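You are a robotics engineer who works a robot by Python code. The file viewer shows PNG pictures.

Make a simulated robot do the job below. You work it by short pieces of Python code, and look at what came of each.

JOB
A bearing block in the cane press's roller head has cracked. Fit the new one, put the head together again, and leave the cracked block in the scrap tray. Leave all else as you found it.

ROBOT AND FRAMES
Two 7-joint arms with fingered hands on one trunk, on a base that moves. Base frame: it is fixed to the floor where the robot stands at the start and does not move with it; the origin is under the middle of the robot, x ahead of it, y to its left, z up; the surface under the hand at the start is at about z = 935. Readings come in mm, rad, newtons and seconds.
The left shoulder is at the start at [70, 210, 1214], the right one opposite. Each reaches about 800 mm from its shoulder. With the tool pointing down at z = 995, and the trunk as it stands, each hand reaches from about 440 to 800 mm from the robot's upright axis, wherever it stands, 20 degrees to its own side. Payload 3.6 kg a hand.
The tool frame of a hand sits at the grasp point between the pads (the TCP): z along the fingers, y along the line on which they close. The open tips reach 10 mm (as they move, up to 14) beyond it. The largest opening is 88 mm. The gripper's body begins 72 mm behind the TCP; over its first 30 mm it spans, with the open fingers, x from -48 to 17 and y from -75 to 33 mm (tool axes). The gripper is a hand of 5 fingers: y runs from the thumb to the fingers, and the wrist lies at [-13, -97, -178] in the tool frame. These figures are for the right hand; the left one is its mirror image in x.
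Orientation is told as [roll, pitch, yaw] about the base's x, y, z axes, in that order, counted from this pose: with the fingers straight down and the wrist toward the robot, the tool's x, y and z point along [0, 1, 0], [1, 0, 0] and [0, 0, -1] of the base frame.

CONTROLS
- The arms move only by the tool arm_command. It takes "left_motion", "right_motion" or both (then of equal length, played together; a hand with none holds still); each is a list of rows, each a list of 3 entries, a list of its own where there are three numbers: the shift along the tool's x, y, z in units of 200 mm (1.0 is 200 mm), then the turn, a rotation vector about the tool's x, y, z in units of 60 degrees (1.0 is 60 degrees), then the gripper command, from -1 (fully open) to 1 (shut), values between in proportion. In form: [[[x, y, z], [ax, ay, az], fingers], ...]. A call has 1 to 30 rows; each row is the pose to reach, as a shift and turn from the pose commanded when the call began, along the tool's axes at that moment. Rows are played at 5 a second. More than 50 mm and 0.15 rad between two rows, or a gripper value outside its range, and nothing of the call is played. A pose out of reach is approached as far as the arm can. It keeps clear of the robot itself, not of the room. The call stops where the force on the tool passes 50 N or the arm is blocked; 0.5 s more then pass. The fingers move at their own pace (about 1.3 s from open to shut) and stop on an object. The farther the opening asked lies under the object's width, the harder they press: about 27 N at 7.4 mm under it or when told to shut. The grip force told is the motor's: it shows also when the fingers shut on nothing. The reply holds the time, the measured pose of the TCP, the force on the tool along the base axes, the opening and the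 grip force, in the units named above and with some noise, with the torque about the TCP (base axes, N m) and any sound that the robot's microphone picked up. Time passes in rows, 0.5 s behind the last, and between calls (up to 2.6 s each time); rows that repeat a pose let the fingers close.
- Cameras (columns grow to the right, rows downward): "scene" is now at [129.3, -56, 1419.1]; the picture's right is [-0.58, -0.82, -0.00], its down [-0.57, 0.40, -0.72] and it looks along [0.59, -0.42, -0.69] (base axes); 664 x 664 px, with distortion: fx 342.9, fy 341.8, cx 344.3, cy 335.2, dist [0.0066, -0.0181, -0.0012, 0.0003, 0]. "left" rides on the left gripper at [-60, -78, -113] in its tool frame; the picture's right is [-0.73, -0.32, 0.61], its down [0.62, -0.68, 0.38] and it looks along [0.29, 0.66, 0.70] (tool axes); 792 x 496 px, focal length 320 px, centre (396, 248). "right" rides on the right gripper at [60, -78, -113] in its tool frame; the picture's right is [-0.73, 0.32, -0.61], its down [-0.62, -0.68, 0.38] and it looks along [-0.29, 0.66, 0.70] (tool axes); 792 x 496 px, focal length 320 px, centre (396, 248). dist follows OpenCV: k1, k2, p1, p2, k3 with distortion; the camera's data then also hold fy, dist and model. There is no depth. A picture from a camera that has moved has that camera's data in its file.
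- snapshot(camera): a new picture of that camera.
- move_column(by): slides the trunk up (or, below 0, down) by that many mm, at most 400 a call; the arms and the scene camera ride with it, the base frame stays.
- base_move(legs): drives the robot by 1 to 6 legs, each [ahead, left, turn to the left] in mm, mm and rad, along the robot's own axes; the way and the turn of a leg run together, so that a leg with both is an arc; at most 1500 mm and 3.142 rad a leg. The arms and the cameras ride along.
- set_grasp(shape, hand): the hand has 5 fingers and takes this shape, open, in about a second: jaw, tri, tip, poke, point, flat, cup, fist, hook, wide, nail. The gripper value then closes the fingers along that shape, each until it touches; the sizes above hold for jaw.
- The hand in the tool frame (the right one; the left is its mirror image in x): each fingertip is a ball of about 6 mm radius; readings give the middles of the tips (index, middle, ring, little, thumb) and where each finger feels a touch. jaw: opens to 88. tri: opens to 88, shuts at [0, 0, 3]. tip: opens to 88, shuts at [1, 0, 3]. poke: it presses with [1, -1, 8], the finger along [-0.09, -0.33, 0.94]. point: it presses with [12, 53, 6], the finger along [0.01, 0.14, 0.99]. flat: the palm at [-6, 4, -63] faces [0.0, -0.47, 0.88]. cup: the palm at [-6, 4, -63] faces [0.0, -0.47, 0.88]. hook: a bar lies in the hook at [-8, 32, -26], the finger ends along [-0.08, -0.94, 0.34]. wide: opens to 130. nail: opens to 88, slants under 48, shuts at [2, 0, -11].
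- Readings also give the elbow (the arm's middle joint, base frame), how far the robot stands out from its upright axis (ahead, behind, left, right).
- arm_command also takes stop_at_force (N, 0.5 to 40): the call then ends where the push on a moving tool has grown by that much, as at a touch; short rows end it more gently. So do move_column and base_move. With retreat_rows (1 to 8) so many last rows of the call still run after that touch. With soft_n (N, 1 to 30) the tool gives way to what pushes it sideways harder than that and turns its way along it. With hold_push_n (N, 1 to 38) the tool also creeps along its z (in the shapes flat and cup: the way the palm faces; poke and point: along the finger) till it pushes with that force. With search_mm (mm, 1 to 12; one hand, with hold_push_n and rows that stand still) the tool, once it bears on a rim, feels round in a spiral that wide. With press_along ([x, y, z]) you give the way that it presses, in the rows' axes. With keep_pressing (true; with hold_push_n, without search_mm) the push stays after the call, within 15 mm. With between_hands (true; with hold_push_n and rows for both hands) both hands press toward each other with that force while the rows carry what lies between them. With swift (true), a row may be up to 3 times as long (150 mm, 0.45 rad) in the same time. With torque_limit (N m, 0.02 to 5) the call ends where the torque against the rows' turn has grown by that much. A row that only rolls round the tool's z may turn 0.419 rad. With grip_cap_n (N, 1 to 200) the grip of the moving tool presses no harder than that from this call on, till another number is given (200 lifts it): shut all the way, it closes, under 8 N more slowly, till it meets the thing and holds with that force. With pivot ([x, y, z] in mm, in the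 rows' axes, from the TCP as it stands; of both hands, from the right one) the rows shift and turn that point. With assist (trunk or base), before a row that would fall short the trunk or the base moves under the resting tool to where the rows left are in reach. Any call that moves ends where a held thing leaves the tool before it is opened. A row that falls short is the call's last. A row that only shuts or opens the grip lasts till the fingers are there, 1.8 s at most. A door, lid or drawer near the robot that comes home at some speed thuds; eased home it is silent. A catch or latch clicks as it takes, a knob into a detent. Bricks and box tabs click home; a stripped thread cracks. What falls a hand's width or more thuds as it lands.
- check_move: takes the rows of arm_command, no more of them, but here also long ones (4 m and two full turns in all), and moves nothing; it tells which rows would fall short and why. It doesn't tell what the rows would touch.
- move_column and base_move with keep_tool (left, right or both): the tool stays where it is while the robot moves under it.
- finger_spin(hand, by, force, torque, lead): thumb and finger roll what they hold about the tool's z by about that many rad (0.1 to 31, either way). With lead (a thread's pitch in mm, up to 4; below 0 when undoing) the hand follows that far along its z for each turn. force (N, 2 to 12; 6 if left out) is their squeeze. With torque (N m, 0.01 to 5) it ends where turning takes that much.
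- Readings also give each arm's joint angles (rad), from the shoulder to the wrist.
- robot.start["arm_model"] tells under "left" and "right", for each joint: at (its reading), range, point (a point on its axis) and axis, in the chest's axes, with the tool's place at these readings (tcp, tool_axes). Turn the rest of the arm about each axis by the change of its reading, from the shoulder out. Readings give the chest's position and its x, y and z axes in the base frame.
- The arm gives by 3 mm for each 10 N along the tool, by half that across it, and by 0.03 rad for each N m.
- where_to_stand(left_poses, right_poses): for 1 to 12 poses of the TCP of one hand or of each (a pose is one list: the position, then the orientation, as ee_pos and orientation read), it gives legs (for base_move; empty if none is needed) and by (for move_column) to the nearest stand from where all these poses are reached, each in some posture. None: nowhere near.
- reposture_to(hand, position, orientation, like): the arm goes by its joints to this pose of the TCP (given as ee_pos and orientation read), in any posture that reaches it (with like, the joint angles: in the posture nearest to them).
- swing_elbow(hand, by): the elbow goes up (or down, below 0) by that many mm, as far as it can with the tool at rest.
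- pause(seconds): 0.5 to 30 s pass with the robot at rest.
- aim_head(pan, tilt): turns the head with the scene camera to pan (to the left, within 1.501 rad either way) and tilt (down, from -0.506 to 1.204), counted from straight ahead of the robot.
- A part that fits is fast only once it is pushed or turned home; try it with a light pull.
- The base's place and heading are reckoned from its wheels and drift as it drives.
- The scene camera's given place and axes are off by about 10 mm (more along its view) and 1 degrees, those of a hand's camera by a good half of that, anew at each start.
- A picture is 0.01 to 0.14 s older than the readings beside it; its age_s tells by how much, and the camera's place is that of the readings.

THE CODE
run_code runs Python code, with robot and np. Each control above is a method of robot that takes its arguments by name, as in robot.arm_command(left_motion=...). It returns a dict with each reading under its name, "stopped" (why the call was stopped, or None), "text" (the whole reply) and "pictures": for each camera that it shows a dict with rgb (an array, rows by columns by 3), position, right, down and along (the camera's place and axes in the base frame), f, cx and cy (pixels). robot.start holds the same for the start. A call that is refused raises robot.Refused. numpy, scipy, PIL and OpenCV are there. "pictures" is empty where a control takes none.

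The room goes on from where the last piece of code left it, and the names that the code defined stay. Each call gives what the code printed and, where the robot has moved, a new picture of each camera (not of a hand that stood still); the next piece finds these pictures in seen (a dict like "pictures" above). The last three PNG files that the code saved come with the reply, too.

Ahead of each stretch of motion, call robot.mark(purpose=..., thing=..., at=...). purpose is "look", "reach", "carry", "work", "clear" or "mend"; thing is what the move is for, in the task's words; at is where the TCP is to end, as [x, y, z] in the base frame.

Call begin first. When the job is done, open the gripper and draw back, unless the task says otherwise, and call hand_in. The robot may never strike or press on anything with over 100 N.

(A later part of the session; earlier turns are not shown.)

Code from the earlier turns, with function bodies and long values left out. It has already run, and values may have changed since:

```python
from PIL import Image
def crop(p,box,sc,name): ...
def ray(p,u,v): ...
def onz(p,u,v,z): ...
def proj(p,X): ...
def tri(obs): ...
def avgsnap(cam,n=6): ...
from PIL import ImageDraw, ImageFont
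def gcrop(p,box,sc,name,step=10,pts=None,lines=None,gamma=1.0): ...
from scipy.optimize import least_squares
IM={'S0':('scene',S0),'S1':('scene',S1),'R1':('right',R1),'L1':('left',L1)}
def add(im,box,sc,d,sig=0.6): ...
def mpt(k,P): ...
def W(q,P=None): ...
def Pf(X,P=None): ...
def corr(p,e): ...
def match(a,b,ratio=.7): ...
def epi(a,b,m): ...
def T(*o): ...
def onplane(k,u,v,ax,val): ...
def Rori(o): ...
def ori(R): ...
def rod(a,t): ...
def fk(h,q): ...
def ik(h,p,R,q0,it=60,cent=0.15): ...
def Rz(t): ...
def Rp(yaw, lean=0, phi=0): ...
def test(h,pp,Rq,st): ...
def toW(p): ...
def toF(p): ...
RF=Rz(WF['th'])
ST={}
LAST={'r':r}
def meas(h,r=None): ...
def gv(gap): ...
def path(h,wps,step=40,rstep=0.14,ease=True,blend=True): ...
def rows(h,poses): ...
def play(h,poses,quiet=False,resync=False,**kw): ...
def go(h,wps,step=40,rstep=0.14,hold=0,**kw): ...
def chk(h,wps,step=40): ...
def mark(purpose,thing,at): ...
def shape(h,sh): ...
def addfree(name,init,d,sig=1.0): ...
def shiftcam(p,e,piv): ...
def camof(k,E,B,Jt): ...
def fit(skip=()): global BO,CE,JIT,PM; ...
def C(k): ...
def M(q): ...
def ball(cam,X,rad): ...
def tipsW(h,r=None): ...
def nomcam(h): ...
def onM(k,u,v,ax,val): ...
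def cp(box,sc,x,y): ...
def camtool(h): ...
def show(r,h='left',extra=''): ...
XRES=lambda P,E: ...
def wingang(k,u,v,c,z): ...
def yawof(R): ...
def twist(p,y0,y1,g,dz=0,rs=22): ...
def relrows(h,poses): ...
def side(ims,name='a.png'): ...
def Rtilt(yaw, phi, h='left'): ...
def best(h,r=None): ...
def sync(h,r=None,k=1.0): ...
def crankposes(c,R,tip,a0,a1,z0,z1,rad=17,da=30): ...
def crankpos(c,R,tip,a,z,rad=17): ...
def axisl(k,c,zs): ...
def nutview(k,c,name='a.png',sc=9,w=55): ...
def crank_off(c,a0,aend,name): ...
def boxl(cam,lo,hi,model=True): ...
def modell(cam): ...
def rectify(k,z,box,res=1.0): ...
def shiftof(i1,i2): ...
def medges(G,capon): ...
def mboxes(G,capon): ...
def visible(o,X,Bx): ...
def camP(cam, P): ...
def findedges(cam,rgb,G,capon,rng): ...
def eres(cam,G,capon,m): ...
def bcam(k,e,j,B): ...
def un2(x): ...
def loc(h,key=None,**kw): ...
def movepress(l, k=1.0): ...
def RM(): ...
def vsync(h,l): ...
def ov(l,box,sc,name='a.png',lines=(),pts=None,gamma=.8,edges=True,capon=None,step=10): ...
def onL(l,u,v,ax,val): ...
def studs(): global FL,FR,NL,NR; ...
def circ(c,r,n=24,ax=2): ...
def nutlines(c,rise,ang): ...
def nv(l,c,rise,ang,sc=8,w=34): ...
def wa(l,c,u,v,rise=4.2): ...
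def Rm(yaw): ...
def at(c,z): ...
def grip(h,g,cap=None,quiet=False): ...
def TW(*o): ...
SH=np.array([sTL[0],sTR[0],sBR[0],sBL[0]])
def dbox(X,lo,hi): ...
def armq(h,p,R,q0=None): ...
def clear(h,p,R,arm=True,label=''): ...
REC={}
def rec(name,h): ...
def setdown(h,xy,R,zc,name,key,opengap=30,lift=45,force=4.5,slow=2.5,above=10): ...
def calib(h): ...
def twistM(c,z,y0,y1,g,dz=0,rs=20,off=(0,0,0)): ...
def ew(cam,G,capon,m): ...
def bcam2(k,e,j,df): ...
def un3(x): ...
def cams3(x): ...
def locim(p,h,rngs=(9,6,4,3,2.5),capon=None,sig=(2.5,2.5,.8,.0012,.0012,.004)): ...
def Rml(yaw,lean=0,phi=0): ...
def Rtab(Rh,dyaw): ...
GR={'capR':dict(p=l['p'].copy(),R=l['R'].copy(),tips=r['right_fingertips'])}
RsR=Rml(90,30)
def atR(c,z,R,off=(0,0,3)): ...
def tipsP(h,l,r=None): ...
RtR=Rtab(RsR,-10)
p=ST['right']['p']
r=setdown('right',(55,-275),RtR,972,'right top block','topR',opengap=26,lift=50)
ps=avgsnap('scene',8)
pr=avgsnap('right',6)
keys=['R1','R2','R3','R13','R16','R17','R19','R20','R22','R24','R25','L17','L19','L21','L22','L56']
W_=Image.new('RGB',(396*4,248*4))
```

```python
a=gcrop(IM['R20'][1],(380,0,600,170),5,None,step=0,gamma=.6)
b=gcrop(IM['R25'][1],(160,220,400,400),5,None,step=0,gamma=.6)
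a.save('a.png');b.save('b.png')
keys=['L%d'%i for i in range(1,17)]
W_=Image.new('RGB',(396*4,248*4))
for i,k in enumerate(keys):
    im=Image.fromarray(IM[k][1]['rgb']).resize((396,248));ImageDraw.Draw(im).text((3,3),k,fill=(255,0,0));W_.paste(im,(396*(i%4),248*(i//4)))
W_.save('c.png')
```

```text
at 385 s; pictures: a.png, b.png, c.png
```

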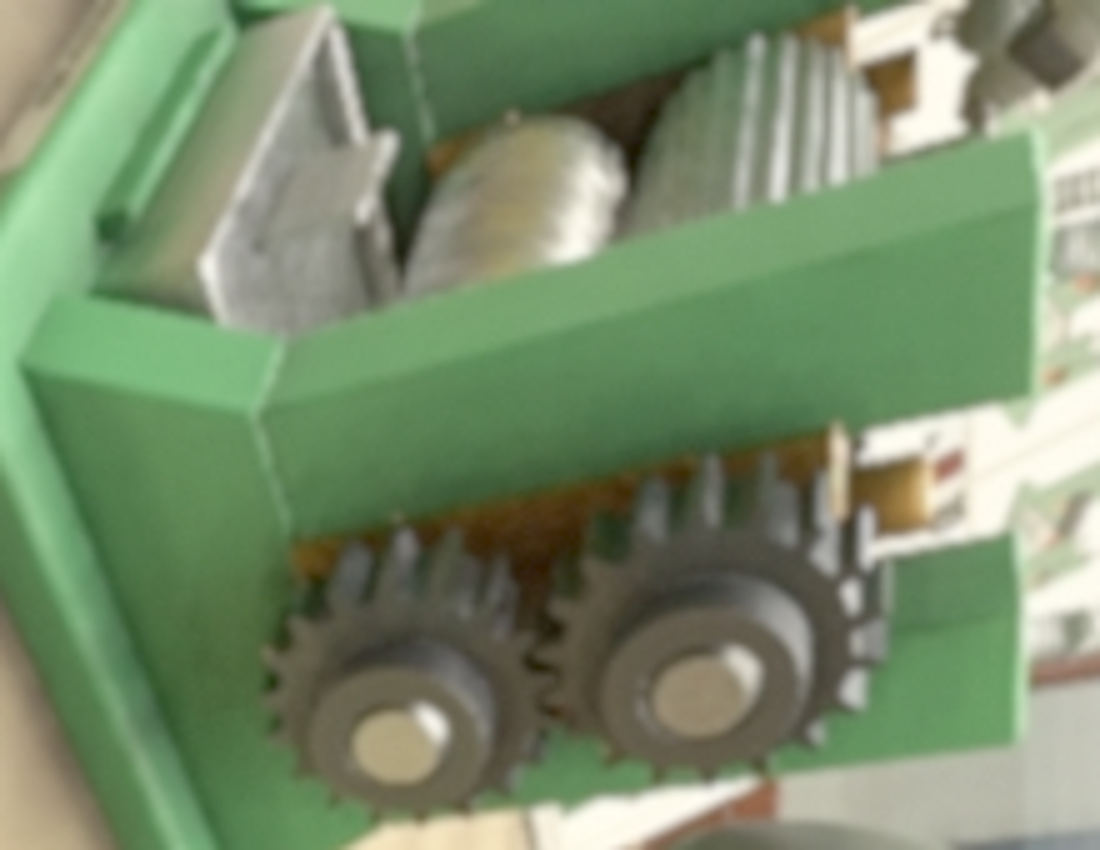

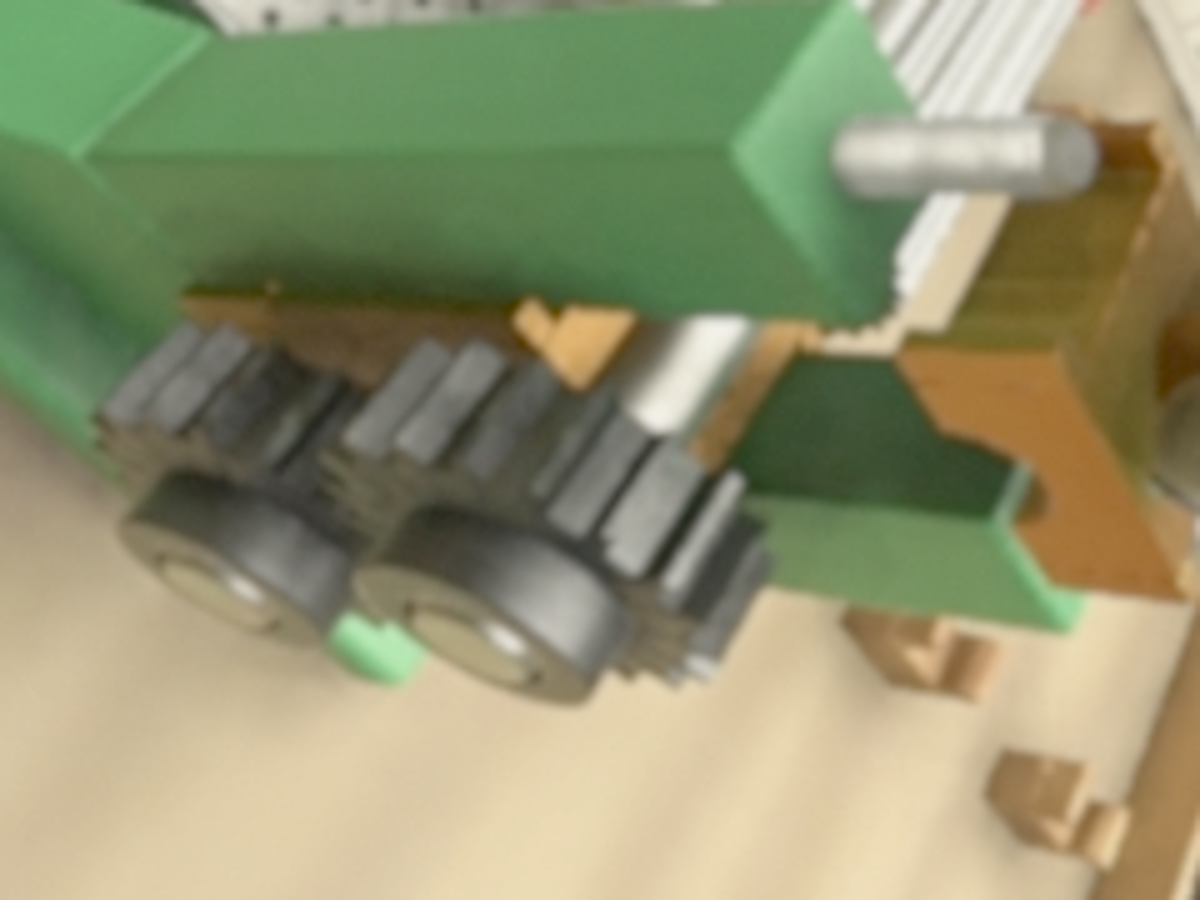

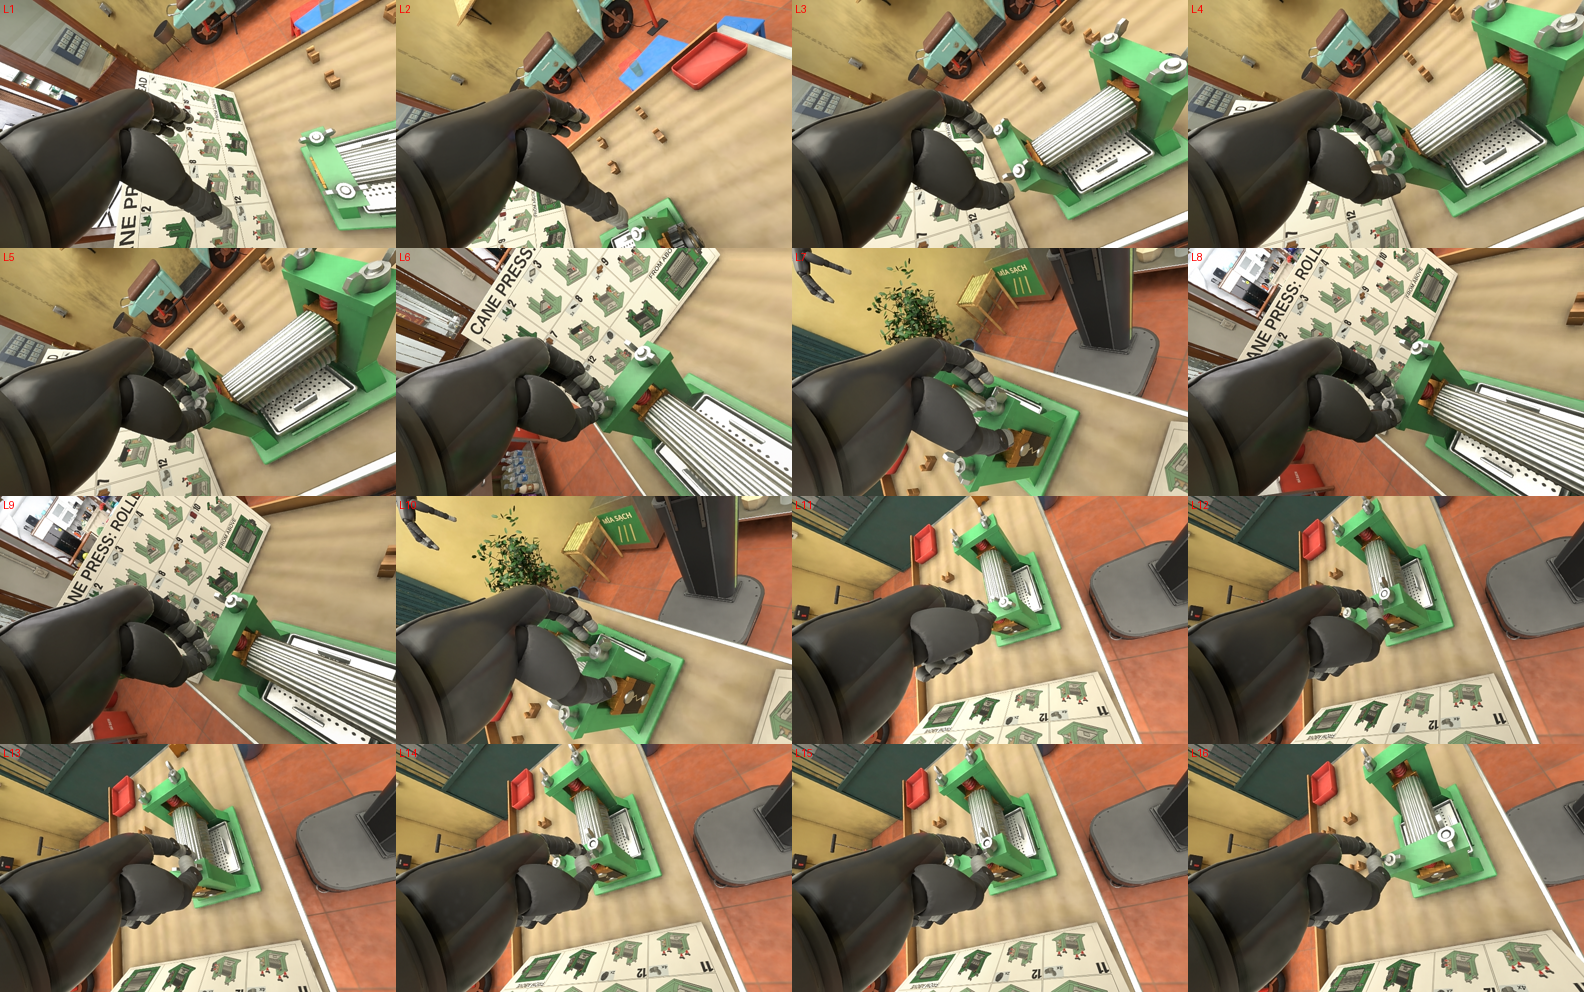

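```python
pl=avgsnap('left',6); IM['L57']=('left',pl)
RE={'nl':(190,-16),'nr':(190,-167),'fl':(280,-17),'fr':(280,-167)}
out=[]
for k in IM:
    if k[0]=='S': continue
    try: c=C(k)
    except Exception as e: continue
    for n in('nl','nr'):
        X=toW([*RE[n],960]); q=proj(c,[X])[0]; d=np.linalg.norm(X-c['position'])
        if 10<q[0]<782 and 10<q[1]<486 and (X-c['position'])@c['along']>0: out.append((n,round(d),k,q.round()))
for o in sorted(out)[:14]: print(o)
for o in [o for o in sorted(out) if o[0]=='nr'][:20]: print(o)
```

```text
('nl', 237, 'L55', array([386.,  93.]))
('nl', 253, 'L57', array([434., 105.]))
('nl', 254, 'L56', array([437., 105.]))
('nl', 292, 'L49', array([392., 111.]))
('nl', 326, 'L28', array([721., 191.]))
('nl', 342, 'L44', array([335., 160.]))
('nl', 358, 'L9', array([781., 130.]))
('nl', 382, 'L37', array([621., 114.]))
('nl', 383, 'L34', array([274., 122.]))
('nl', 384, 'L26', array([357., 455.]))
('nl', 384, 'R15', array([491., 206.]))
('nl', 386, 'L31', array([446., 206.]))
('nl', 387, 'L30', array([358., 452.]))
('nl', 395, 'R6', array([231., 117.]))
('nr', 307, 'R15', array([489., 334.]))
('nr', 346, 'R26', array([429., 262.]))
('nr', 373, 'R10', array([555., 299.]))
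('nr', 402, 'R25', array([275., 484.]))
('nr', 407, 'R16', array([270., 486.]))
('nr', 409, 'R19', array([449., 308.]))
('nr', 409, 'R20', array([449., 308.]))
('nr', 410, 'R21', array([268., 484.]))
('nr', 419, 'R8', array([578., 301.]))
('nr', 425, 'L22', array([333., 250.]))
('nr', 434, 'L2', array([527., 270.]))
('nr', 434, 'L31', array([522.,  99.]))
('nr', 434, 'R9', array([424., 320.]))
('nr', 436, 'L44', array([356.,  44.]))
('nr', 437, 'R6', array([357., 163.]))
('nr', 445, 'R7', array([476., 407.]))
('nr', 448, 'L4', array([589.,  44.]))
('nr', 452, 'L5', array([587.,  47.]))
('nr', 458, 'L27', array([428., 149.]))
('nr', 463, 'L25', array([416., 161.]))
at 385 s; pictures: none, as the robot has not moved
```

```python
def crops(keys,X,w=30,sc=7,name='a.png',lines=None,cols=4,gamma=.8,step=10):
    ims=[]
    for k in keys:
        c=C(k);q=proj(c,[toW(X)])[0];d=np.linalg.norm(toW(X)-c['position']);ww=int(w*c['f']/d)+1
        box=(int(q[0])-ww,int(q[1])-ww,int(q[0])+ww,int(q[1])+ww)
        L=None if lines is None else [[tuple(u) for u in proj(c,[toW(p) for p in ln])] for ln in lines]
        im=gcrop(IM[k][1],box,w*sc/ww,None,step=step,lines=L,gamma=gamma);ImageDraw.Draw(im).text((im.width-40,im.height-14),k,fill=(255,0,0));ims.append(im)
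    s=max(i.width for i in ims);o=Image.new('RGB',(s*min(cols,len(ims)),s*((len(ims)-1)//cols+1)))
    for i,im in enumerate(ims): o.paste(im,(s*(i%cols),s*(i//cols)))
    o.save(name)
crops(['L55','L57','L49','L28','L44','L37','L26','L1'],(190,-16,960),w=35,sc=6)
crops(['R15','R26','R10','R19','L22','L2','L31','L44'],(190,-167,960),w=35,sc=6,name='b.png')
```

```text
at 385 s; pictures: a.png, b.png
```

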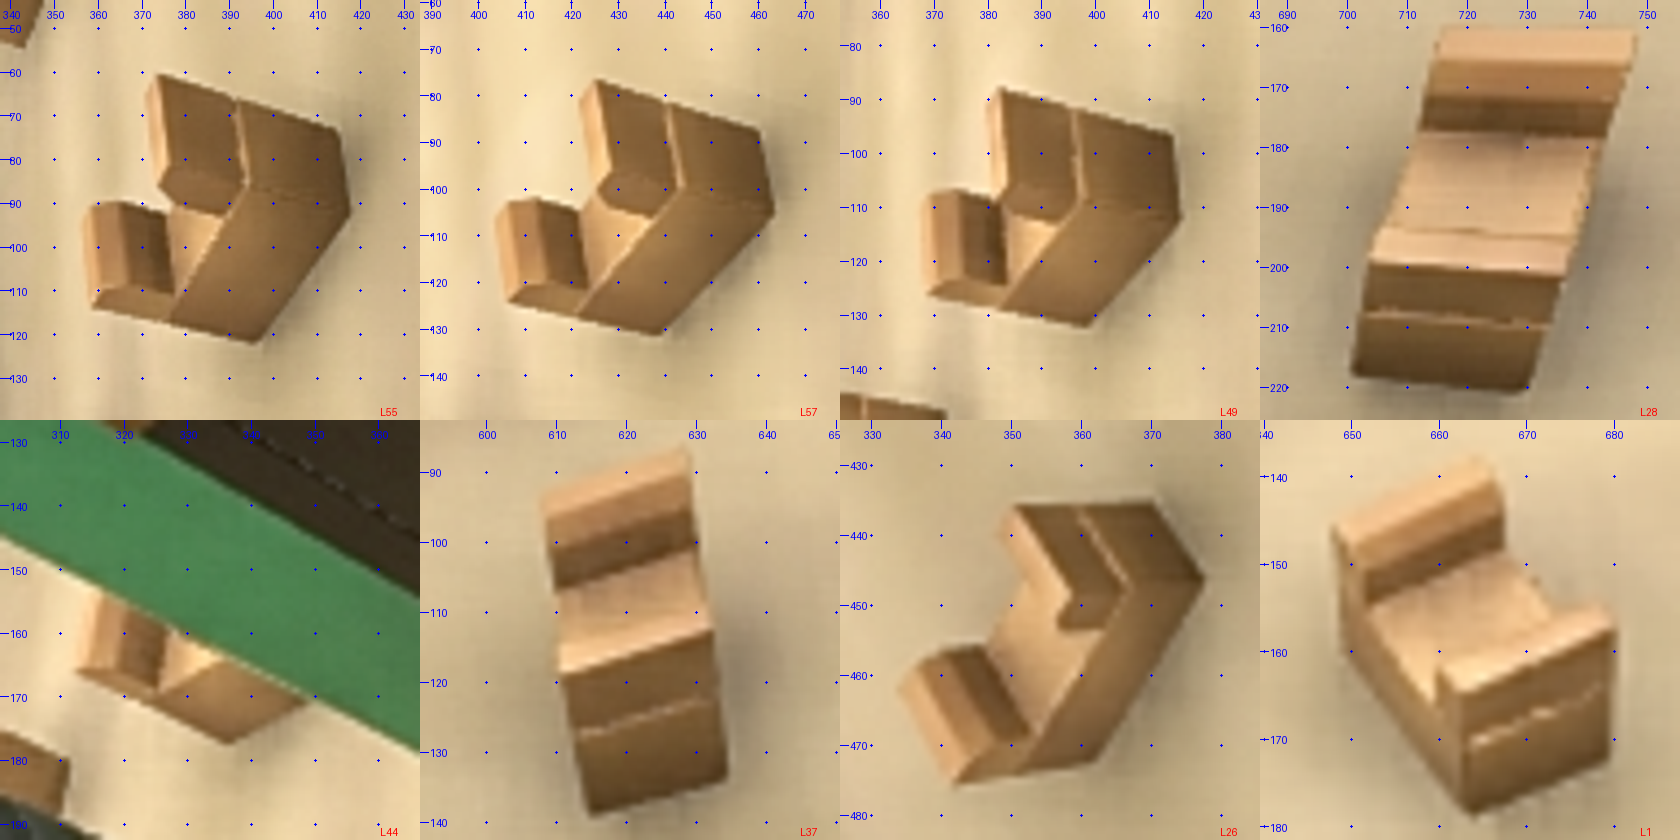

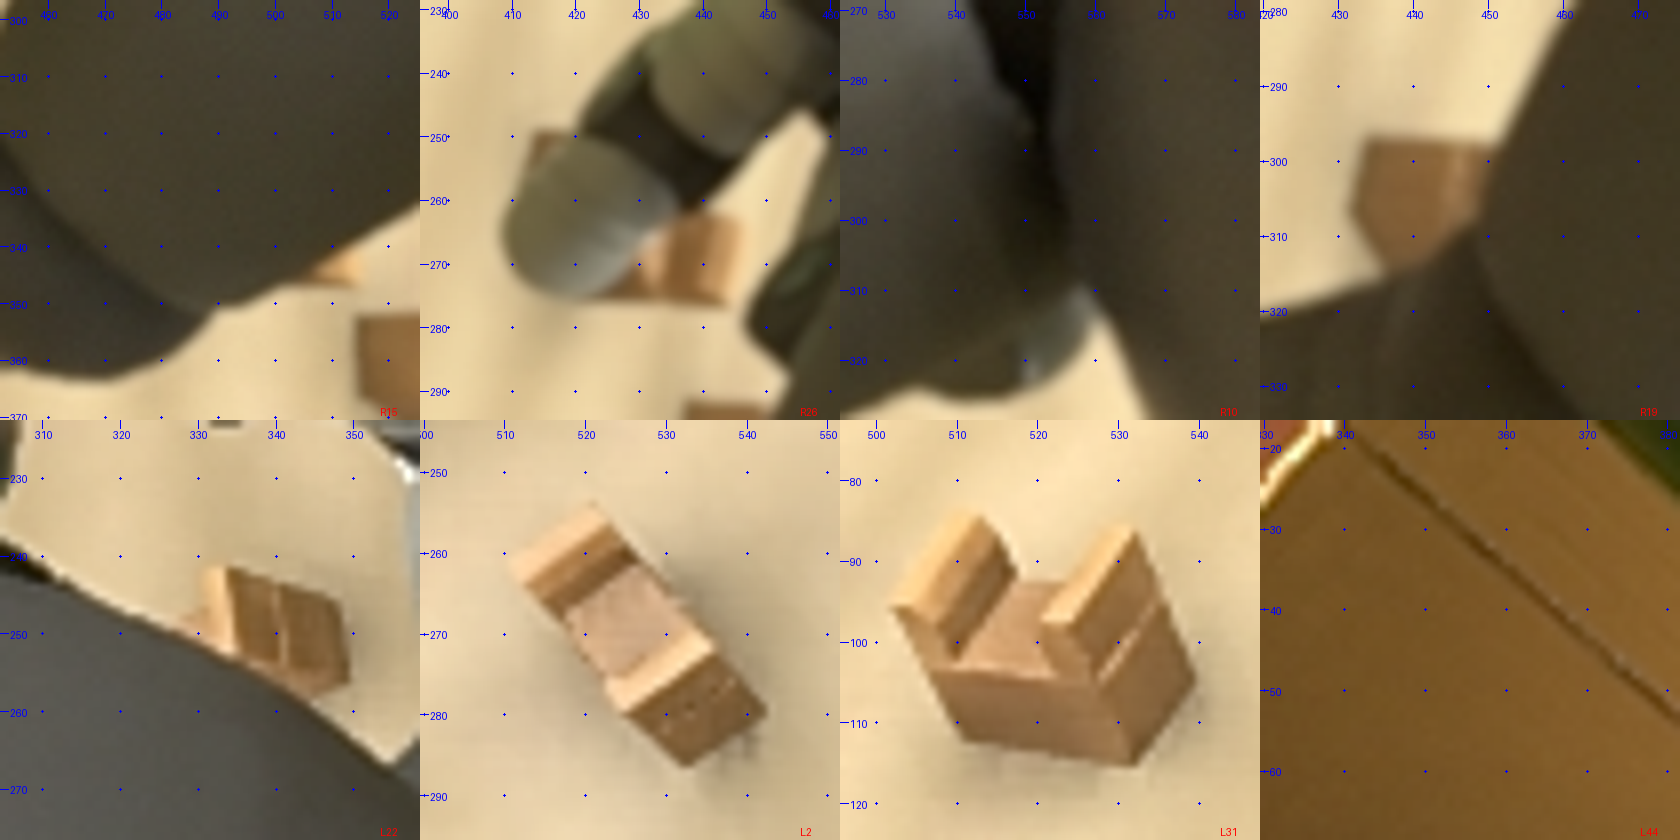

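```python
# (rest, key, sa, sb, level, inner?, u, v)
O=[('nl','L57',-1,-1,2,0,425.5,76.5),('nl','L57',-1,-1,0,0,460,87.5),('nl','L57',-1,1,0,0,463.5,105),('nl','L57',-1,-1,1,0,440.5,81.5),('nl','L57',-1,1,1,0,443.5,100),('nl','L57',-1,1,2,0,428.5,96),
('nl','L57',1,1,0,0,439.5,131.3),('nl','L57',1,1,1,0,421,126.5),('nl','L57',1,1,2,0,406.5,124),('nl','L57',1,1,1,1,423.3,121.5),('nl','L57',-1,1,1,1,437.5,106.3),
('nl','L26',-1,-1,2,0,350.5,435.7),('nl','L26',-1,-1,0,0,370,435),('nl','L26',-1,1,0,0,377.5,446),('nl','L26',1,1,0,0,362,471.7),('nl','L26',1,1,2,0,342,475.3),('nl','L26',-1,1,1,0,366.7,447.5),
('nl','L37',-1,1,0,0,614.7,139),('nl','L37',-1,-1,0,0,634.3,133.7),('nl','L37',-1,1,2,0,610.3,119),('nl','L37',-1,-1,2,0,632,112.3),('nl','L37',1,1,2,0,607.5,93.3),('nl','L37',1,-1,2,0,628.3,86.7),('nl','L37',1,1,1,1,610,106.7),('nl','L37',1,-1,1,1,630,101.3),
('nl','L28',-1,1,0,0,700.5,217.8),('nl','L28',-1,-1,0,0,729.7,220.7),('nl','L28',-1,1,2,0,704,198.7),('nl','L28',-1,-1,2,0,736.3,201.7),('nl','L28',1,1,2,0,715.3,160.3),('nl','L28',1,-1,2,0,748.3,160.5),('nl','L28',1,1,1,1,712.3,177),
('nr','L31',-1,1,0,0,531.7,115.3),('nr','L31',-1,-1,0,0,539.7,104.7),('nr','L31',1,1,0,0,510.7,112),('nr','L31',-1,1,2,0,523.5,97),('nr','L31',-1,-1,2,0,532,85.7),('nr','L31',1,1,2,0,502,95.3),('nr','L31',-1,1,1,0,527.5,105),('nr','L31',1,1,1,1,510,102.3),
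('nr','L2',-1,1,0,0,532.5,286.3),('nr','L2',-1,-1,0,0,542.5,279.7),('nr','L2',-1,1,2,0,524.8,279.5),('nr','L2',-1,-1,2,0,535.7,272),('nr','L2',1,1,2,0,510.5,261),('nr','L2',1,-1,2,0,521,253.7),
('nr','L22',-1,-1,2,0,333.5,241.5),('nr','L22',-1,-1,0,0,348,246),('nr','L22',-1,1,0,0,349.5,256)]
CC={k:C(k) for k in set(o[1] for o in O)}
def rp(x,n,sa,sb,lv,inn):
    c=x[0:2] if n=='nl' else x[2:4]; La,Wb,gi,z0,h1,h2,th=x[4:]
    q=Rz(th)@np.array([sa*(gi if inn else La),sb*Wb,0]); return np.array([c[0]+q[0],c[1]+q[1],z0+[0,h1,h2][lv]])
def f(x): return np.concatenate([proj(CC[k],[toW(rp(x,n,sa,sb,lv,inn))])[0]-[u,v] for n,k,sa,sb,lv,inn,u,v in O]+[[(x[7]-944.5)/1.0]])
o=least_squares(f,[190,-16,190,-167,18,9,12,944.5,18,30,0],loss='soft_l1');RX=o.x
print(RX.round(2),np.degrees(RX[-1]),np.sqrt(np.mean(o.fun**2)))
e=o.fun[:-1].reshape(-1,2)
for k in CC: print(k,e[[i for i,q in enumerate(O) if q[1]==k]].mean(0).round(1))
r=LAST['r'];print(toF(r['chest position']),r['chest axes'])
```

```text
[ 190.85  -16.41  190.98 -166.08   15.17    7.65    8.74  945.2    17.62   29.07   -0.  ] -0.011169438804451976 0.6779604415161986
L22 [-0.3 -1.6]
L57 [ 0.4 -0.4]
L28 [-0.6 -0.3]
L37 [ 0.7 -0.3]
L26 [0.  1.1]
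L2 [-0.9 -0.2]
L31 [0.4 0.3]
[-487.63 -101.56 1402.9 ] [[0.9545, -0.2983, -0.0032], [0.2983, 0.9545, 0.0], [0.003, -0.001, 1.0]]
at 385 s; pictures: none, as the robot has not moved
```

```python
st=(-488,-101.6,0,1400)
for ln in(0,10,20,30):
    R=Rml(0,ln)
    for h in('left','right'):
        print(ln,h,[ (round(test(h,p,R,st)[0],2),test(h,p,R,st)[2].round()) for p in (at((0,-16),1051),at((0,-16),1150),(190.9,-107,963))])
print('blocks right')
for ln in(40,50,60,70):
    R=Rml(90,ln)
    print(ln,[ (round(test('right',p,R,st)[0],2),test('right',p,R,st)[2].round()) for p in (at((-12,75),1050),at((-12,75),1130),(10,-393,982),(280,-375,985))])
print('blocks left')
for ln in(50,60):
  for yw in(90,-90):
    R=Rml(yw,ln)
    print(ln,yw,[ (round(test('left',p,R,st)[0],2),test('left',p,R,st)[2].round()) for p in (at((-12,75),1050),at((-12,75),1130),(10,-393,982),(280,-375,985))])
print(LAST['r']['left_joint angles'],LAST['r']['right_joint angles'])
print([j['range'] for j in robot.start['arm_model']['left']['joints']] if 'joints' in robot.start['arm_model']['left'] else robot.start['arm_model']['left'])
```

```text
0 left [(np.float64(0.14), array([-164.,  263., 1322.])), (np.float64(0.16), array([-154.,  261., 1431.])), (np.float64(-0.13), array([-158.,   -1., 1282.]))]
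0 right [(np.float64(0.13), array([-117., -301., 1348.])), (np.float64(0.19), array([-118., -295., 1458.])), (np.float64(-0.09), array([-165., -225., 1251.]))]
10 left [(np.float64(0.11), array([-384.,   94., 1094.])), (np.float64(0.06), array([-153.,  263., 1417.])), (np.float64(0.26), array([-165.,   39., 1243.]))]
10 right [(np.float64(0.07), array([-342., -218., 1117.])), (np.float64(0.11), array([-120., -283., 1460.])), (np.float64(0.34), array([-164., -262., 1237.]))]
20 left [(np.float64(0.3), array([-404.,  124., 1093.])), (np.float64(0.03), array([-378.,   57., 1100.])), (np.float64(0.33), array([-177.,   60., 1218.]))]
20 right [(np.float64(0.21), array([-356., -237., 1108.])), (np.float64(0.03), array([-351., -189., 1126.])), (np.float64(0.39), array([-177., -279., 1214.]))]
30 left [(np.float64(0.47), array([-420.,  148., 1094.])), (np.float64(0.24), array([-399.,   99., 1093.])), (np.float64(0.33), array([-192.,   60., 1199.]))]
30 right [(np.float64(0.3), array([-360., -260., 1103.])), (np.float64(0.15), array([-362., -215., 1113.])), (np.float64(0.39), array([-194., -279., 1195.]))]
blocks right
40 [(np.float64(0.51), array([-171., -315., 1221.])), (np.float64(0.47), array([-133., -319., 1290.])), (np.float64(0.94), array([-317., -580., 1293.])), (np.float64(-0.86), array([-149., -361., 1264.]))]
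50 [(np.float64(0.51), array([-190., -316., 1196.])), (np.float64(0.41), array([-145., -320., 1263.])), (np.float64(0.92), array([-381., -553., 1216.])), (np.float64(-0.72), array([-156., -415., 1282.]))]
60 [(np.float64(0.51), array([-217., -315., 1170.])), (np.float64(0.42), array([-232., -303., 1157.])), (np.float64(0.94), array([-351., -576., 1263.])), (np.float64(-0.66), array([-177., -424., 1251.]))]
70 [(np.float64(0.5), array([-244., -313., 1148.])), (np.float64(0.48), array([-247., -307., 1146.])), (np.float64(1.0), array([-398., -546., 1204.])), (np.float64(-0.75), array([-169., -418., 1259.]))]
blocks left
50 90 [(np.float64(0.17), array([-447.,   31., 1104.])), (np.float64(0.07), array([-428.,    3., 1111.])), (np.float64(-4.9), array([-245.,  -30., 1190.])), (np.float64(-4.23), array([-157.,    8., 1278.]))]
50 -90 [(np.float64(0.45), array([-369.,  355., 1220.])), (np.float64(0.27), array([-357.,  374., 1254.])), (np.float64(-0.56), array([-234.,  -36., 1204.])), (np.float64(-1.6), array([-181.,  -30., 1266.]))]
60 90 [(np.float64(0.25), array([-460.,   53., 1100.])), (np.float64(0.17), array([-448.,   29., 1104.])), (np.float64(-3.26), array([-225.,  -29., 1208.])), (np.float64(-3.72), array([-155.,    9., 1281.]))]
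60 -90 [(np.float64(0.46), array([-390.,  350., 1208.])), (np.float64(0.25), array([-380.,  369., 1238.])), (np.float64(-0.7), array([-248.,  -36., 1191.])), (np.float64(-1.7), array([-177.,  -25., 1269.]))]
[1.388, 0.675, -2.032, 1.234, 1.166, -0.194, -0.232] [1.433, 0.866, -2.11, 1.695, 0.864, -0.166, -0.201]
{'at': [2.13401, 0.21468, -1.7003, 1.39033, 1.51617, -1.4111, 1.1856], 'range': [[-1.15192, 2.96706], [-0.40143, 2.56563], [-2.56563, 2.56563], [0.03491, 2.51327], [-2.86234, 2.86234], [-1.41372, 1.41372], [-3.00197, 3.00197]], 'point': [[67.4, 144.3, 0.1], [67.4, 212.2, 0.0], [143.4, 231.9, 48.1], [327.8, 249.6, 160.6], [386.6, 175.6, 184.8], [464.1, -5.6, 204.5], [497.4, -5.7, 160.7]], 'axis': [[0.0, -1.0, 0.0016], [-0.5357, 0.0013, 0.8444], [-0.825, -0.2139, -0.523], [0.5079, 0.1248, -0.8523], [-0.3917, 0.9147, -0.0995], [-0.7383, -0.3769, -0.5593], [-0.6044, 0.0017, 0.7967]], 'slides': [False, False, False, False, False, False, False], 'tcp': [561.6, -18.6, 27.0], 'tool_axes': [[0.0, 1.0, -0.0021], [1.0, 0.0, 0.0032], [0.0032, -0.0021, -1.0]], 'ax': array([[ 0.  , -1.  ,  0.  ],
       [-0.54,  0.  ,  0.84],
       [-0.83, -0.21, -0.52],
       [ 0.51,  0.12, -0.85],
       [-0.39,  0.91, -0.1 ],
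       [-0.74, -0.38, -0.56],
       [-0.6 ,  0.  ,  0.8 ]]), 'pt': array([[ 67.4, 144.3,   0.1],
       [ 67.4, 212.2,   0. ],
       [143.4, 231.9,  48.1],
       [327.8, 249.6, 160.6],
       [386.6, 175.6, 184.8],
       [464.1,  -5.6, 204.5],
       [497.4,  -5.7, 160.7]]), 'rg': array([[-1.15,  2.97],
       [-0.4 ,  2.57],
       [-2.57,  2.57],
       [ 0.03,  2.51],
       [-2.86,  2.86],
       [-1.41,  1.41],
       [-3.  ,  3.  ]]), 'R0': array([[ 0.,  1.,  0.],
       [ 1.,  0., -0.],
       [-0.,  0., -1.]])}
at 385 s; pictures: none, as the robot has not moved
```

```python
B0=-8
RR=Rml(0,0)
RESTC=np.array([190.9,-91.25])
def restpose(dz=0,lean=0): return np.array([RESTC[0],RESTC[1]+B0,970.8-7+dz]),Rp(0,lean)
wps=[((40,-240,1130),Rml(60,20),None),((10,-140,1170),Rml(30,10),None),(at((0,B0),1165),RR,None),(at((0,B0),1052),RR,None),(at((0,B0),1145),RR,None),((190.9,-99,1140),Rp(0),None),(restpose()[0],Rp(0),None)]
chk('right',wps)
for p,R,g in wps: clear('right',p,R)
r=LAST['r'];print({k:r[k] for k in r if 'stand' in k or 'reach' in k})
```

```text
right hand would fall short: row 29, 30 (row 29: the arm is stretched; short by 16.0 mm and 0.0 rad; the last pose is in reach with the trunk moved by -50.0 mm; with assist the robot looks for a place from which the rows are in reach)
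right fingertips at the last pose, as now bent (base frame): [[689.0, -338.0, 959.0], [666.0, -340.0, 1003.0], [659.0, -352.0, 1010.0], [655.0, -360.0, 1015.0], [652.0, -328.0, 960.0]]
 sheet 450(#11) head 113(#11) table 202(#6) ikerr 0.0 margin 0.56 elbow [-233. -551. 1361.]
 sheet 393(#11) head 80(#11) table 245(#6) ikerr 0.0 margin 0.24 elbow [-177. -482. 1325.]
 sheet 268(#8) head 70(#12) table 246(#6) ikerr 0.0 margin 0.05 elbow [-113. -305. 1429.]
 sheet 211(#8) head -2(#12) table 132(#6) ikerr 41.7 margin 0.00 elbow [-150. -314. 1255.]
 sheet 258(#8) head 52(#12) table 226(#6) ikerr 0.0 margin 0.03 elbow [-112. -306. 1405.]
 sheet 335(#8) head 122(#6) table 220(#6) ikerr 0.0 margin 0.26 elbow [-121. -310. 1328.]
 sheet 246(#8) head 17(#4) table 44(#6) ikerr 12.2 margin 0.10 elbow [-163. -201. 1272.]
{'stands out': [688.0, 267.0, 456.0, 504.0]}
at 385 s; pictures: scene
```

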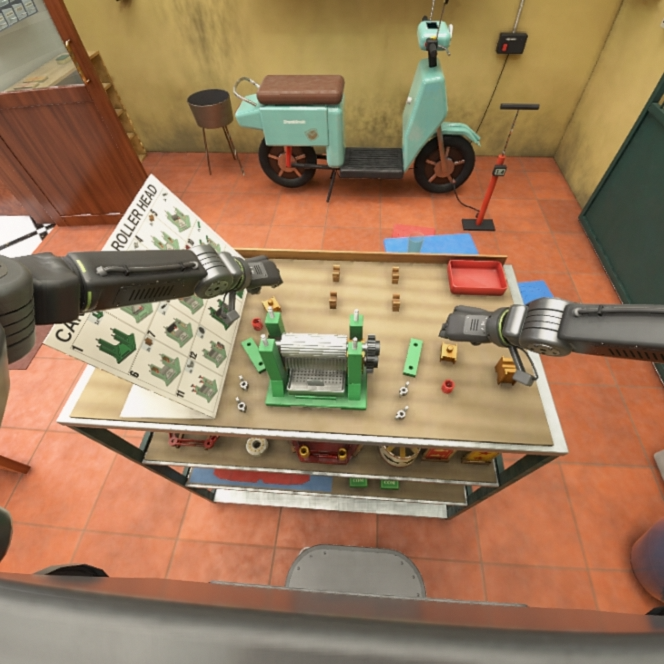

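```python
for X,nm,w in(((290,-375,955),'a.png',110),((10,-393,968),'b.png',45)):
    out=[]
    for k in IM:
        try: c=C(k)
        except Exception as e: continue
        Xw=toW(X); q=proj(c,[Xw])[0]; d=np.linalg.norm(Xw-c['position'])
        if 10<q[0]<782 and 10<q[1]<486 and (Xw-c['position'])@c['along']>0: out.append((round(d),k,q.round()))
    print([(o[0],o[1]) for o in sorted(out,key=lambda o:o[0])])
crops(['L2','R2','L18','L20','L22','S5'],(290,-375,955),w=110,sc=2.5,cols=3)
crops(['R2','R1','L17','L18','L20','L22','S5','S2'],(10,-393,968),w=50,sc=4,name='b.png')
```

```text
[(526, 'L2'), (589, 'L22'), (591, 'R9'), (617, 'R6'), (625, 'R3'), (631, 'L19'), (636, 'L17'), (643, 'L21'), (644, 'L18'), (645, 'L20'), (649, 'L27'), (654, 'R1'), (656, 'L25'), (657, 'L24'), (662, 'L23'), (674, 'R2'), (675, 'L26'), (679, 'L30'), (688, 'L16'), (691, 'L53'), (692, 'L41'), (692, 'L42'), (692, 'L46'), (692, 'L47'), (693, 'L52'), (696, 'L51'), (702, 'L7'), (702, 'L10'), (705, 'L43'), (706, 'L40'), (707, 'L54'), (712, 'L50'), (713, 'L45'), (713, 'L48'), (731, 'L13'), (737, 'L12'), (739, 'L15'), (740, 'L14'), (752, 'L11'), (916, 'S0'), (939, 'S2'), (939, 'S3'), (942, 'S5'), (944, 'S4'), (956, 'S1')]
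[(485, 'L22'), (487, 'R2'), (490, 'R1'), (509, 'R6'), (512, 'L19'), (519, 'L21'), (520, 'L17'), (520, 'L18'), (524, 'L20'), (582, 'L53'), (584, 'L46'), (584, 'L47'), (585, 'L52'), (589, 'L51'), (598, 'L41'), (598, 'L42'), (601, 'L54'), (605, 'L50'), (607, 'L45'), (608, 'L48'), (613, 'L40'), (613, 'L43'), (618, 'L26'), (622, 'L30'), (626, 'L7'), (627, 'L10'), (729, 'S0'), (771, 'S2'), (771, 'S3'), (776, 'S5'), (777, 'S4')]
at 385 s; pictures: a.png, b.png
```

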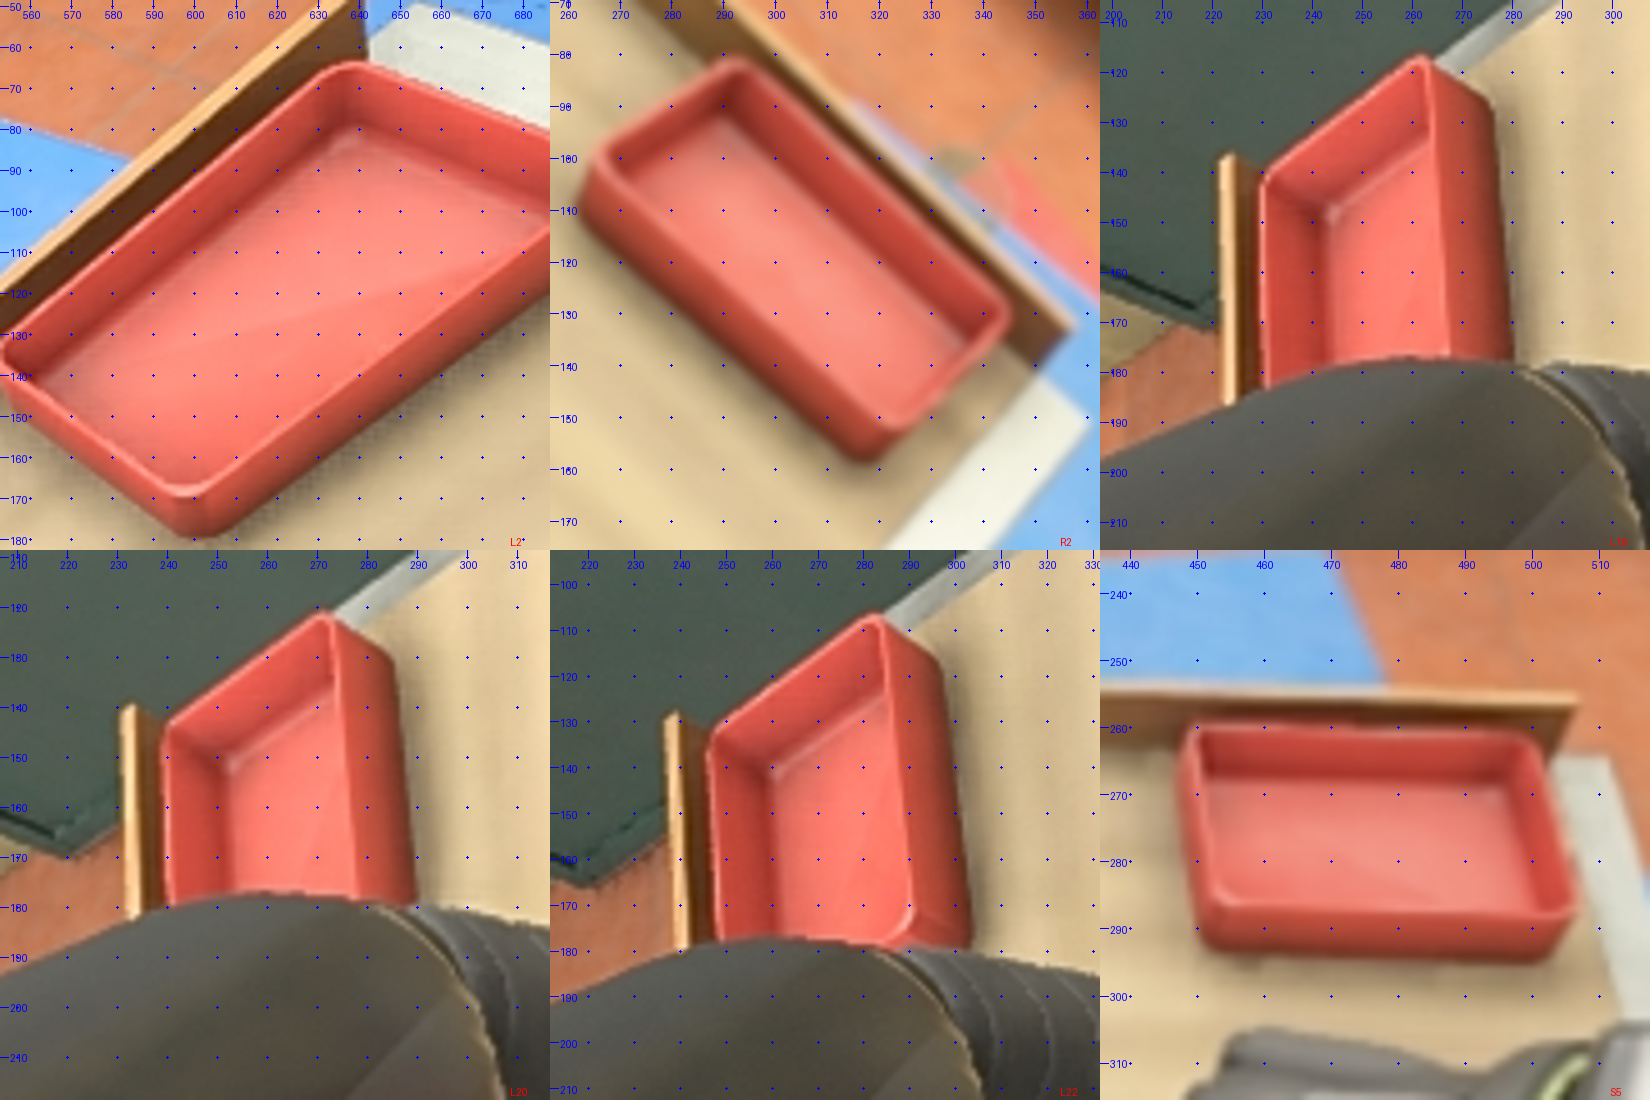

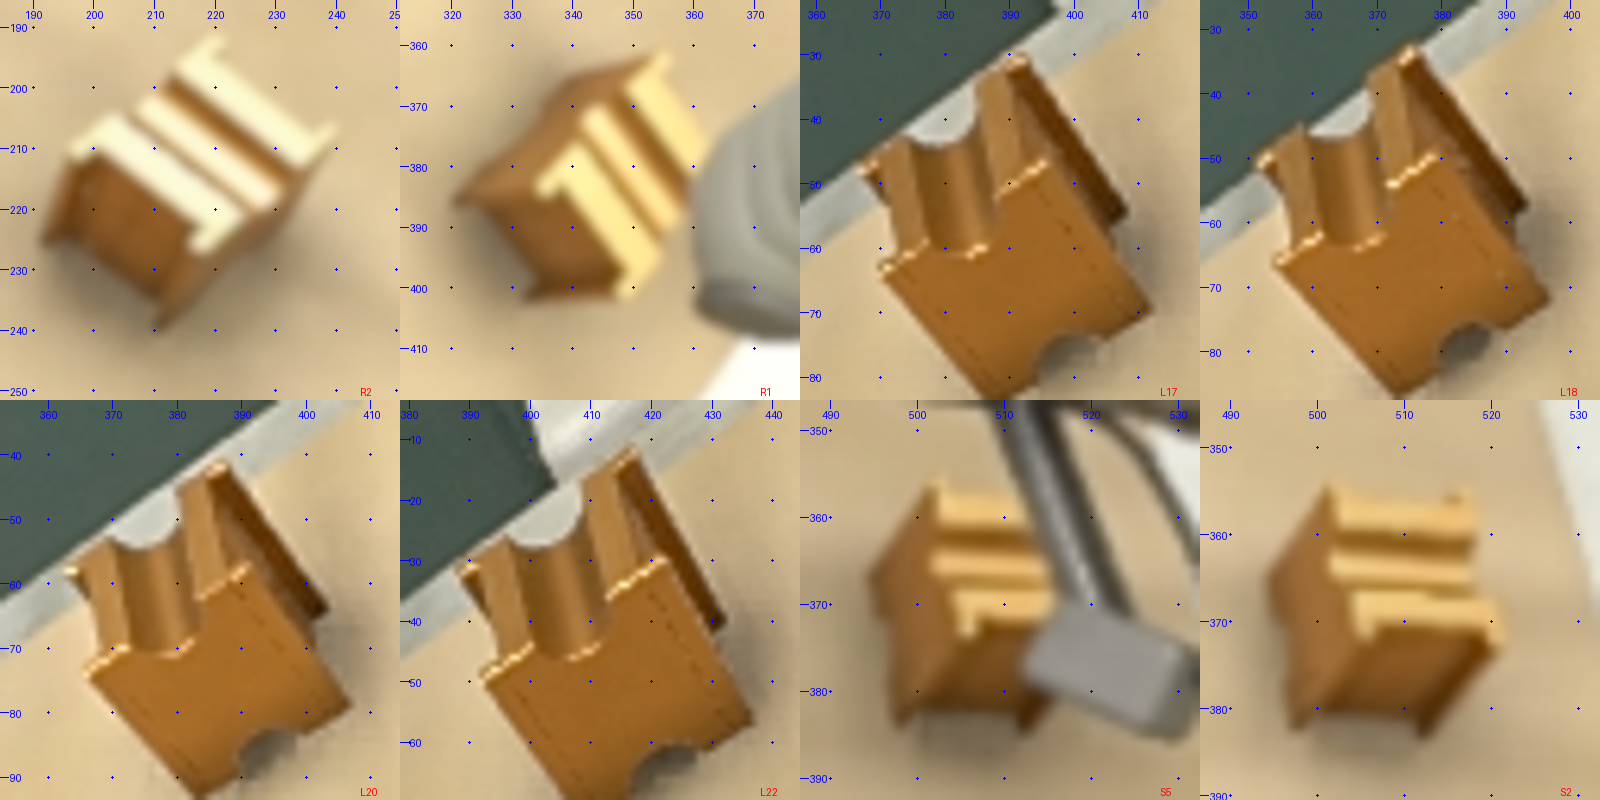

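```python
OB=[('L22',-1,1,1,422,29.5),('L22',1,1,1,391.7,49),('L22',-1,1,0,437,56.5),('L22',-1,-1,1,417,11.5),('L22',-1,-1,0,432.3,40.3),('L22',1,-1,1,388,31),
('L18',-1,1,1,379,49.5),('L18',1,1,1,353.5,66),('L18',-1,1,0,397,71.7),('L18',1,1,0,373.5,87.5),('L18',-1,-1,1,376,32.5),('L18',-1,-1,0,393.5,57.3),('L18',1,-1,1,351,50),
('R2',-1,1,1,196,211),('R2',-1,-1,1,217.5,227.5),('R2',1,1,1,220,192),('R2',1,-1,1,240,206.5),('R2',-1,1,0,191,225.5),('R2',-1,-1,0,210.5,240.5),
('S2',1,1,1,501.3,354.5),('S2',-1,1,1,504.7,373.7),('S2',-1,-1,1,521.5,374.5),('S2',-1,1,0,497,383),('S2',1,1,0,494,365)]
CC={k:C(k) for k in set(o[0] for o in OB)}
def bp(x,sa,sb,lv): q=Rz(x[2])@np.array([sa*x[3],sb*x[4],0]);return np.array([x[0]+q[0],x[1]+q[1],x[6]+lv*x[5]])
def f(x): return np.concatenate([proj(CC[k],[toW(bp(x,sa,sb,lv))])[0]-[u,v] for k,sa,sb,lv,u,v in OB]+[[(x[6]-944.5)/1.0]])
o=least_squares(f,[10,-393,0,20.8,15.5,45.6,944.5],loss='soft_l1');BX=o.x;print(BX,np.degrees(BX[2]),np.sqrt(np.mean(o.fun**2)))
e=o.fun[:-1].reshape(-1,2)
for k in CC: print(k,e[[i for i,q in enumerate(OB) if q[0]==k]].mean(0).round(1))
print('tray NL',TW(('S5',451,287),('R2',264,99),('L2',596,171)))
print('tray FL',TW(('S5',448.5,259),('R2',292,79),('L2',550,136)))
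print('tray FR',TW(('S5',500,261.5),('R2',347,130),('L2',637,61)))
print('tray NR',TW(('S5',507,289),('R2',322,153),('L22',283,105)))
for z in(1400,1350,1300,1250):
    st=(-488,-101.6,0,z)
    print(z,'rest',[round(test('right',(190.9,-99,963.8),Rp(0,l),st)[0],2) for l in(-5,0,5)],'head',[round(test('right',at((0,B0),zz),Rml(0,l),st)[0],2) for l,zz in((0,1052),(0,1150),(10,1052),(10,1150),(20,1150))],
      'tray',[round(test('right',(270,-345,985),Rtab(Rml(90,60),d),st)[0],2) for d in(0,-15,-30,-45)],'blk',[round(test('right',p,Rml(90,60),st)[0],2) for p in(at((-12,75),1050),at((-12,75),1130),(0,-393,982))])
```

```text
[  12.3  -386.98   -0.03   20.68   14.95   45.11  943.88] -1.8377025329152799 0.8267854205101415
L22 [ 0.2 -1. ]
S2 [-0.1 -1.5]
L18 [0.6 0.6]
R2 [ 0.2 -0.3]
tray NL (array([ 237.6 , -301.03,  969.99]), array([2.52, 1.8 , 1.22]))
tray FL (array([ 321.3 , -301.01,  978.7 ]), array([1.32, 0.34, 1.2 ]))
tray FR (array([ 327.84, -431.6 ,  973.13]), array([1.64, 1.46, 0.25]))
tray NR (array([ 233.95, -428.65,  972.73]), array([2.34, 0.97, 2.67]))
1400 rest [np.float64(-0.21), np.float64(-0.11), np.float64(0.18)] head [np.float64(0.13), np.float64(0.19), np.float64(0.07), np.float64(0.11), np.float64(0.03)] tray [np.float64(-0.5), np.float64(-0.35), np.float64(-0.05), np.float64(-0.06)] blk [np.float64(0.51), np.float64(0.42), np.float64(0.91)]
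1350 rest [np.float64(0.16), np.float64(0.33), np.float64(0.4)] head [np.float64(0.16), np.float64(0.22), np.float64(0.06), np.float64(0.15), np.float64(0.06)] tray [np.float64(-0.24), np.float64(0.46), np.float64(0.68), np.float64(0.67)] blk [np.float64(0.49), np.float64(0.31), np.float64(0.74)]
1300 rest [np.float64(0.36), np.float64(0.43), np.float64(0.44)] head [np.float64(0.19), np.float64(0.23), np.float64(0.11), np.float64(0.19), np.float64(0.11)] tray [np.float64(0.26), np.float64(0.77), np.float64(0.9), np.float64(0.85)] blk [np.float64(0.36), np.float64(0.28), np.float64(0.61)]
1250 rest [np.float64(0.36), np.float64(0.37), np.float64(0.38)] head [np.float64(0.22), np.float64(0.23), np.float64(0.15), np.float64(0.21), np.float64(0.15)] tray [np.float64(0.64), np.float64(0.93), np.float64(1.01), np.float64(0.78)] blk [np.float64(0.29), np.float64(0.31), np.float64(0.5)]
at 385 s; pictures: none, as the robot has not moved
```

```python
r=LAST['r'];print([k for k in r.keys()])
print('SH',SH)
print('left elbow',toF(r['left_elbow']),'right elbow',toF(r['right_elbow']))
CA=np.array(r['chest axes'])
for dz in(0,-70):
    cp_=np.array(r['chest position'])+[0,0,dz]
    q,e,mg,Pn=ik('left',CA@(toW(ST['left']['p'])-cp_),CA@RF@ST['left']['R'],r['left_joint angles'],30,0.0)
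    print(dz,e,mg,toF(cp_+Pn@CA)[[1,3,5]].round())
clear('left',ST['left']['p'],ST['left']['R'])
```

```text
['stopped', 'text', 't', 'left_ee_pos', 'left_orientation', 'left_force', 'left_ft_torque', 'left_finger_gap', 'left_gripper_force', 'left_shape', 'left_fingertips', 'left_joint angles', 'left_elbow', 'right_ee_pos', 'right_orientation', 'right_force', 'right_ft_torque', 'right_finger_gap', 'right_gripper_force', 'right_shape', 'right_fingertips', 'right_joint angles', 'right_elbow', "right joints allow a turn about the tool's z of", 'trunk travel left (down, up)', 'robot x, y, heading', 'stands out', 'chest position', 'chest axes', 'head pan, tilt', 'pictures']
SH [[-121.67  341.35 1207.94]
 [ 297.13  354.48 1207.39]
 [ 299.84  204.12  951.97]
 [-116.29  190.27  951.03]]
left elbow [-171.94  281.14 1343.6 ] right elbow [-205.93 -529.23 1355.7 ]
0 3.6374310552610604e-13 0.5163896719832781 [[-420.  111. 1403.]
 [-169.  279. 1343.]
 [  51.  173. 1181.]]
-70 3.6919776962034537e-13 0.5168507543002807 [[-420.  111. 1333.]
 [-177.  299. 1314.]
 [  51.  173. 1181.]]
 sheet 64(#15) head 33(#7) table 97(#6) ikerr 0.0 margin 0.75 elbow [-181.  286. 1320.]
at 385 s; pictures: none, as the robot has not moved
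```

```python
mark('reach','upper roller',at((0,B0),1052))
r=robot.move_column(by=-70,keep_tool='both');LAST['r']=r;print(r['stopped'],toF(r['chest position']))
print(best('left')[0],best('right')[0],ST['right']['p'])
sync('right');sync('left')
wps=[((40,-240,1130),Rml(60,20),None),((10,-140,1170),Rml(30,10),None),(at((0,B0),1165),RR,None),(at((0,B0),1052),RR,None),(at((0,B0),1145),RR,None),((190.9,-99,1140),Rp(0),None),(restpose()[0],Rp(0),None)]
chk('right',wps)
```

```text
None [-487.48  -98.68 1329.9 ]
[ 165.67  129.31 1020.51] [  55.03 -276.3  1020.36] [  55.44 -277.44 1022.  ]
every row is in reach
right fingertips at the last pose, as now bent (base frame): [[689.0, -340.0, 961.0], [666.0, -341.0, 1005.0], [659.0, -353.0, 1011.0], [655.0, -362.0, 1016.0], [652.0, -329.0, 962.0]]
at 387 s; pictures: scene
```

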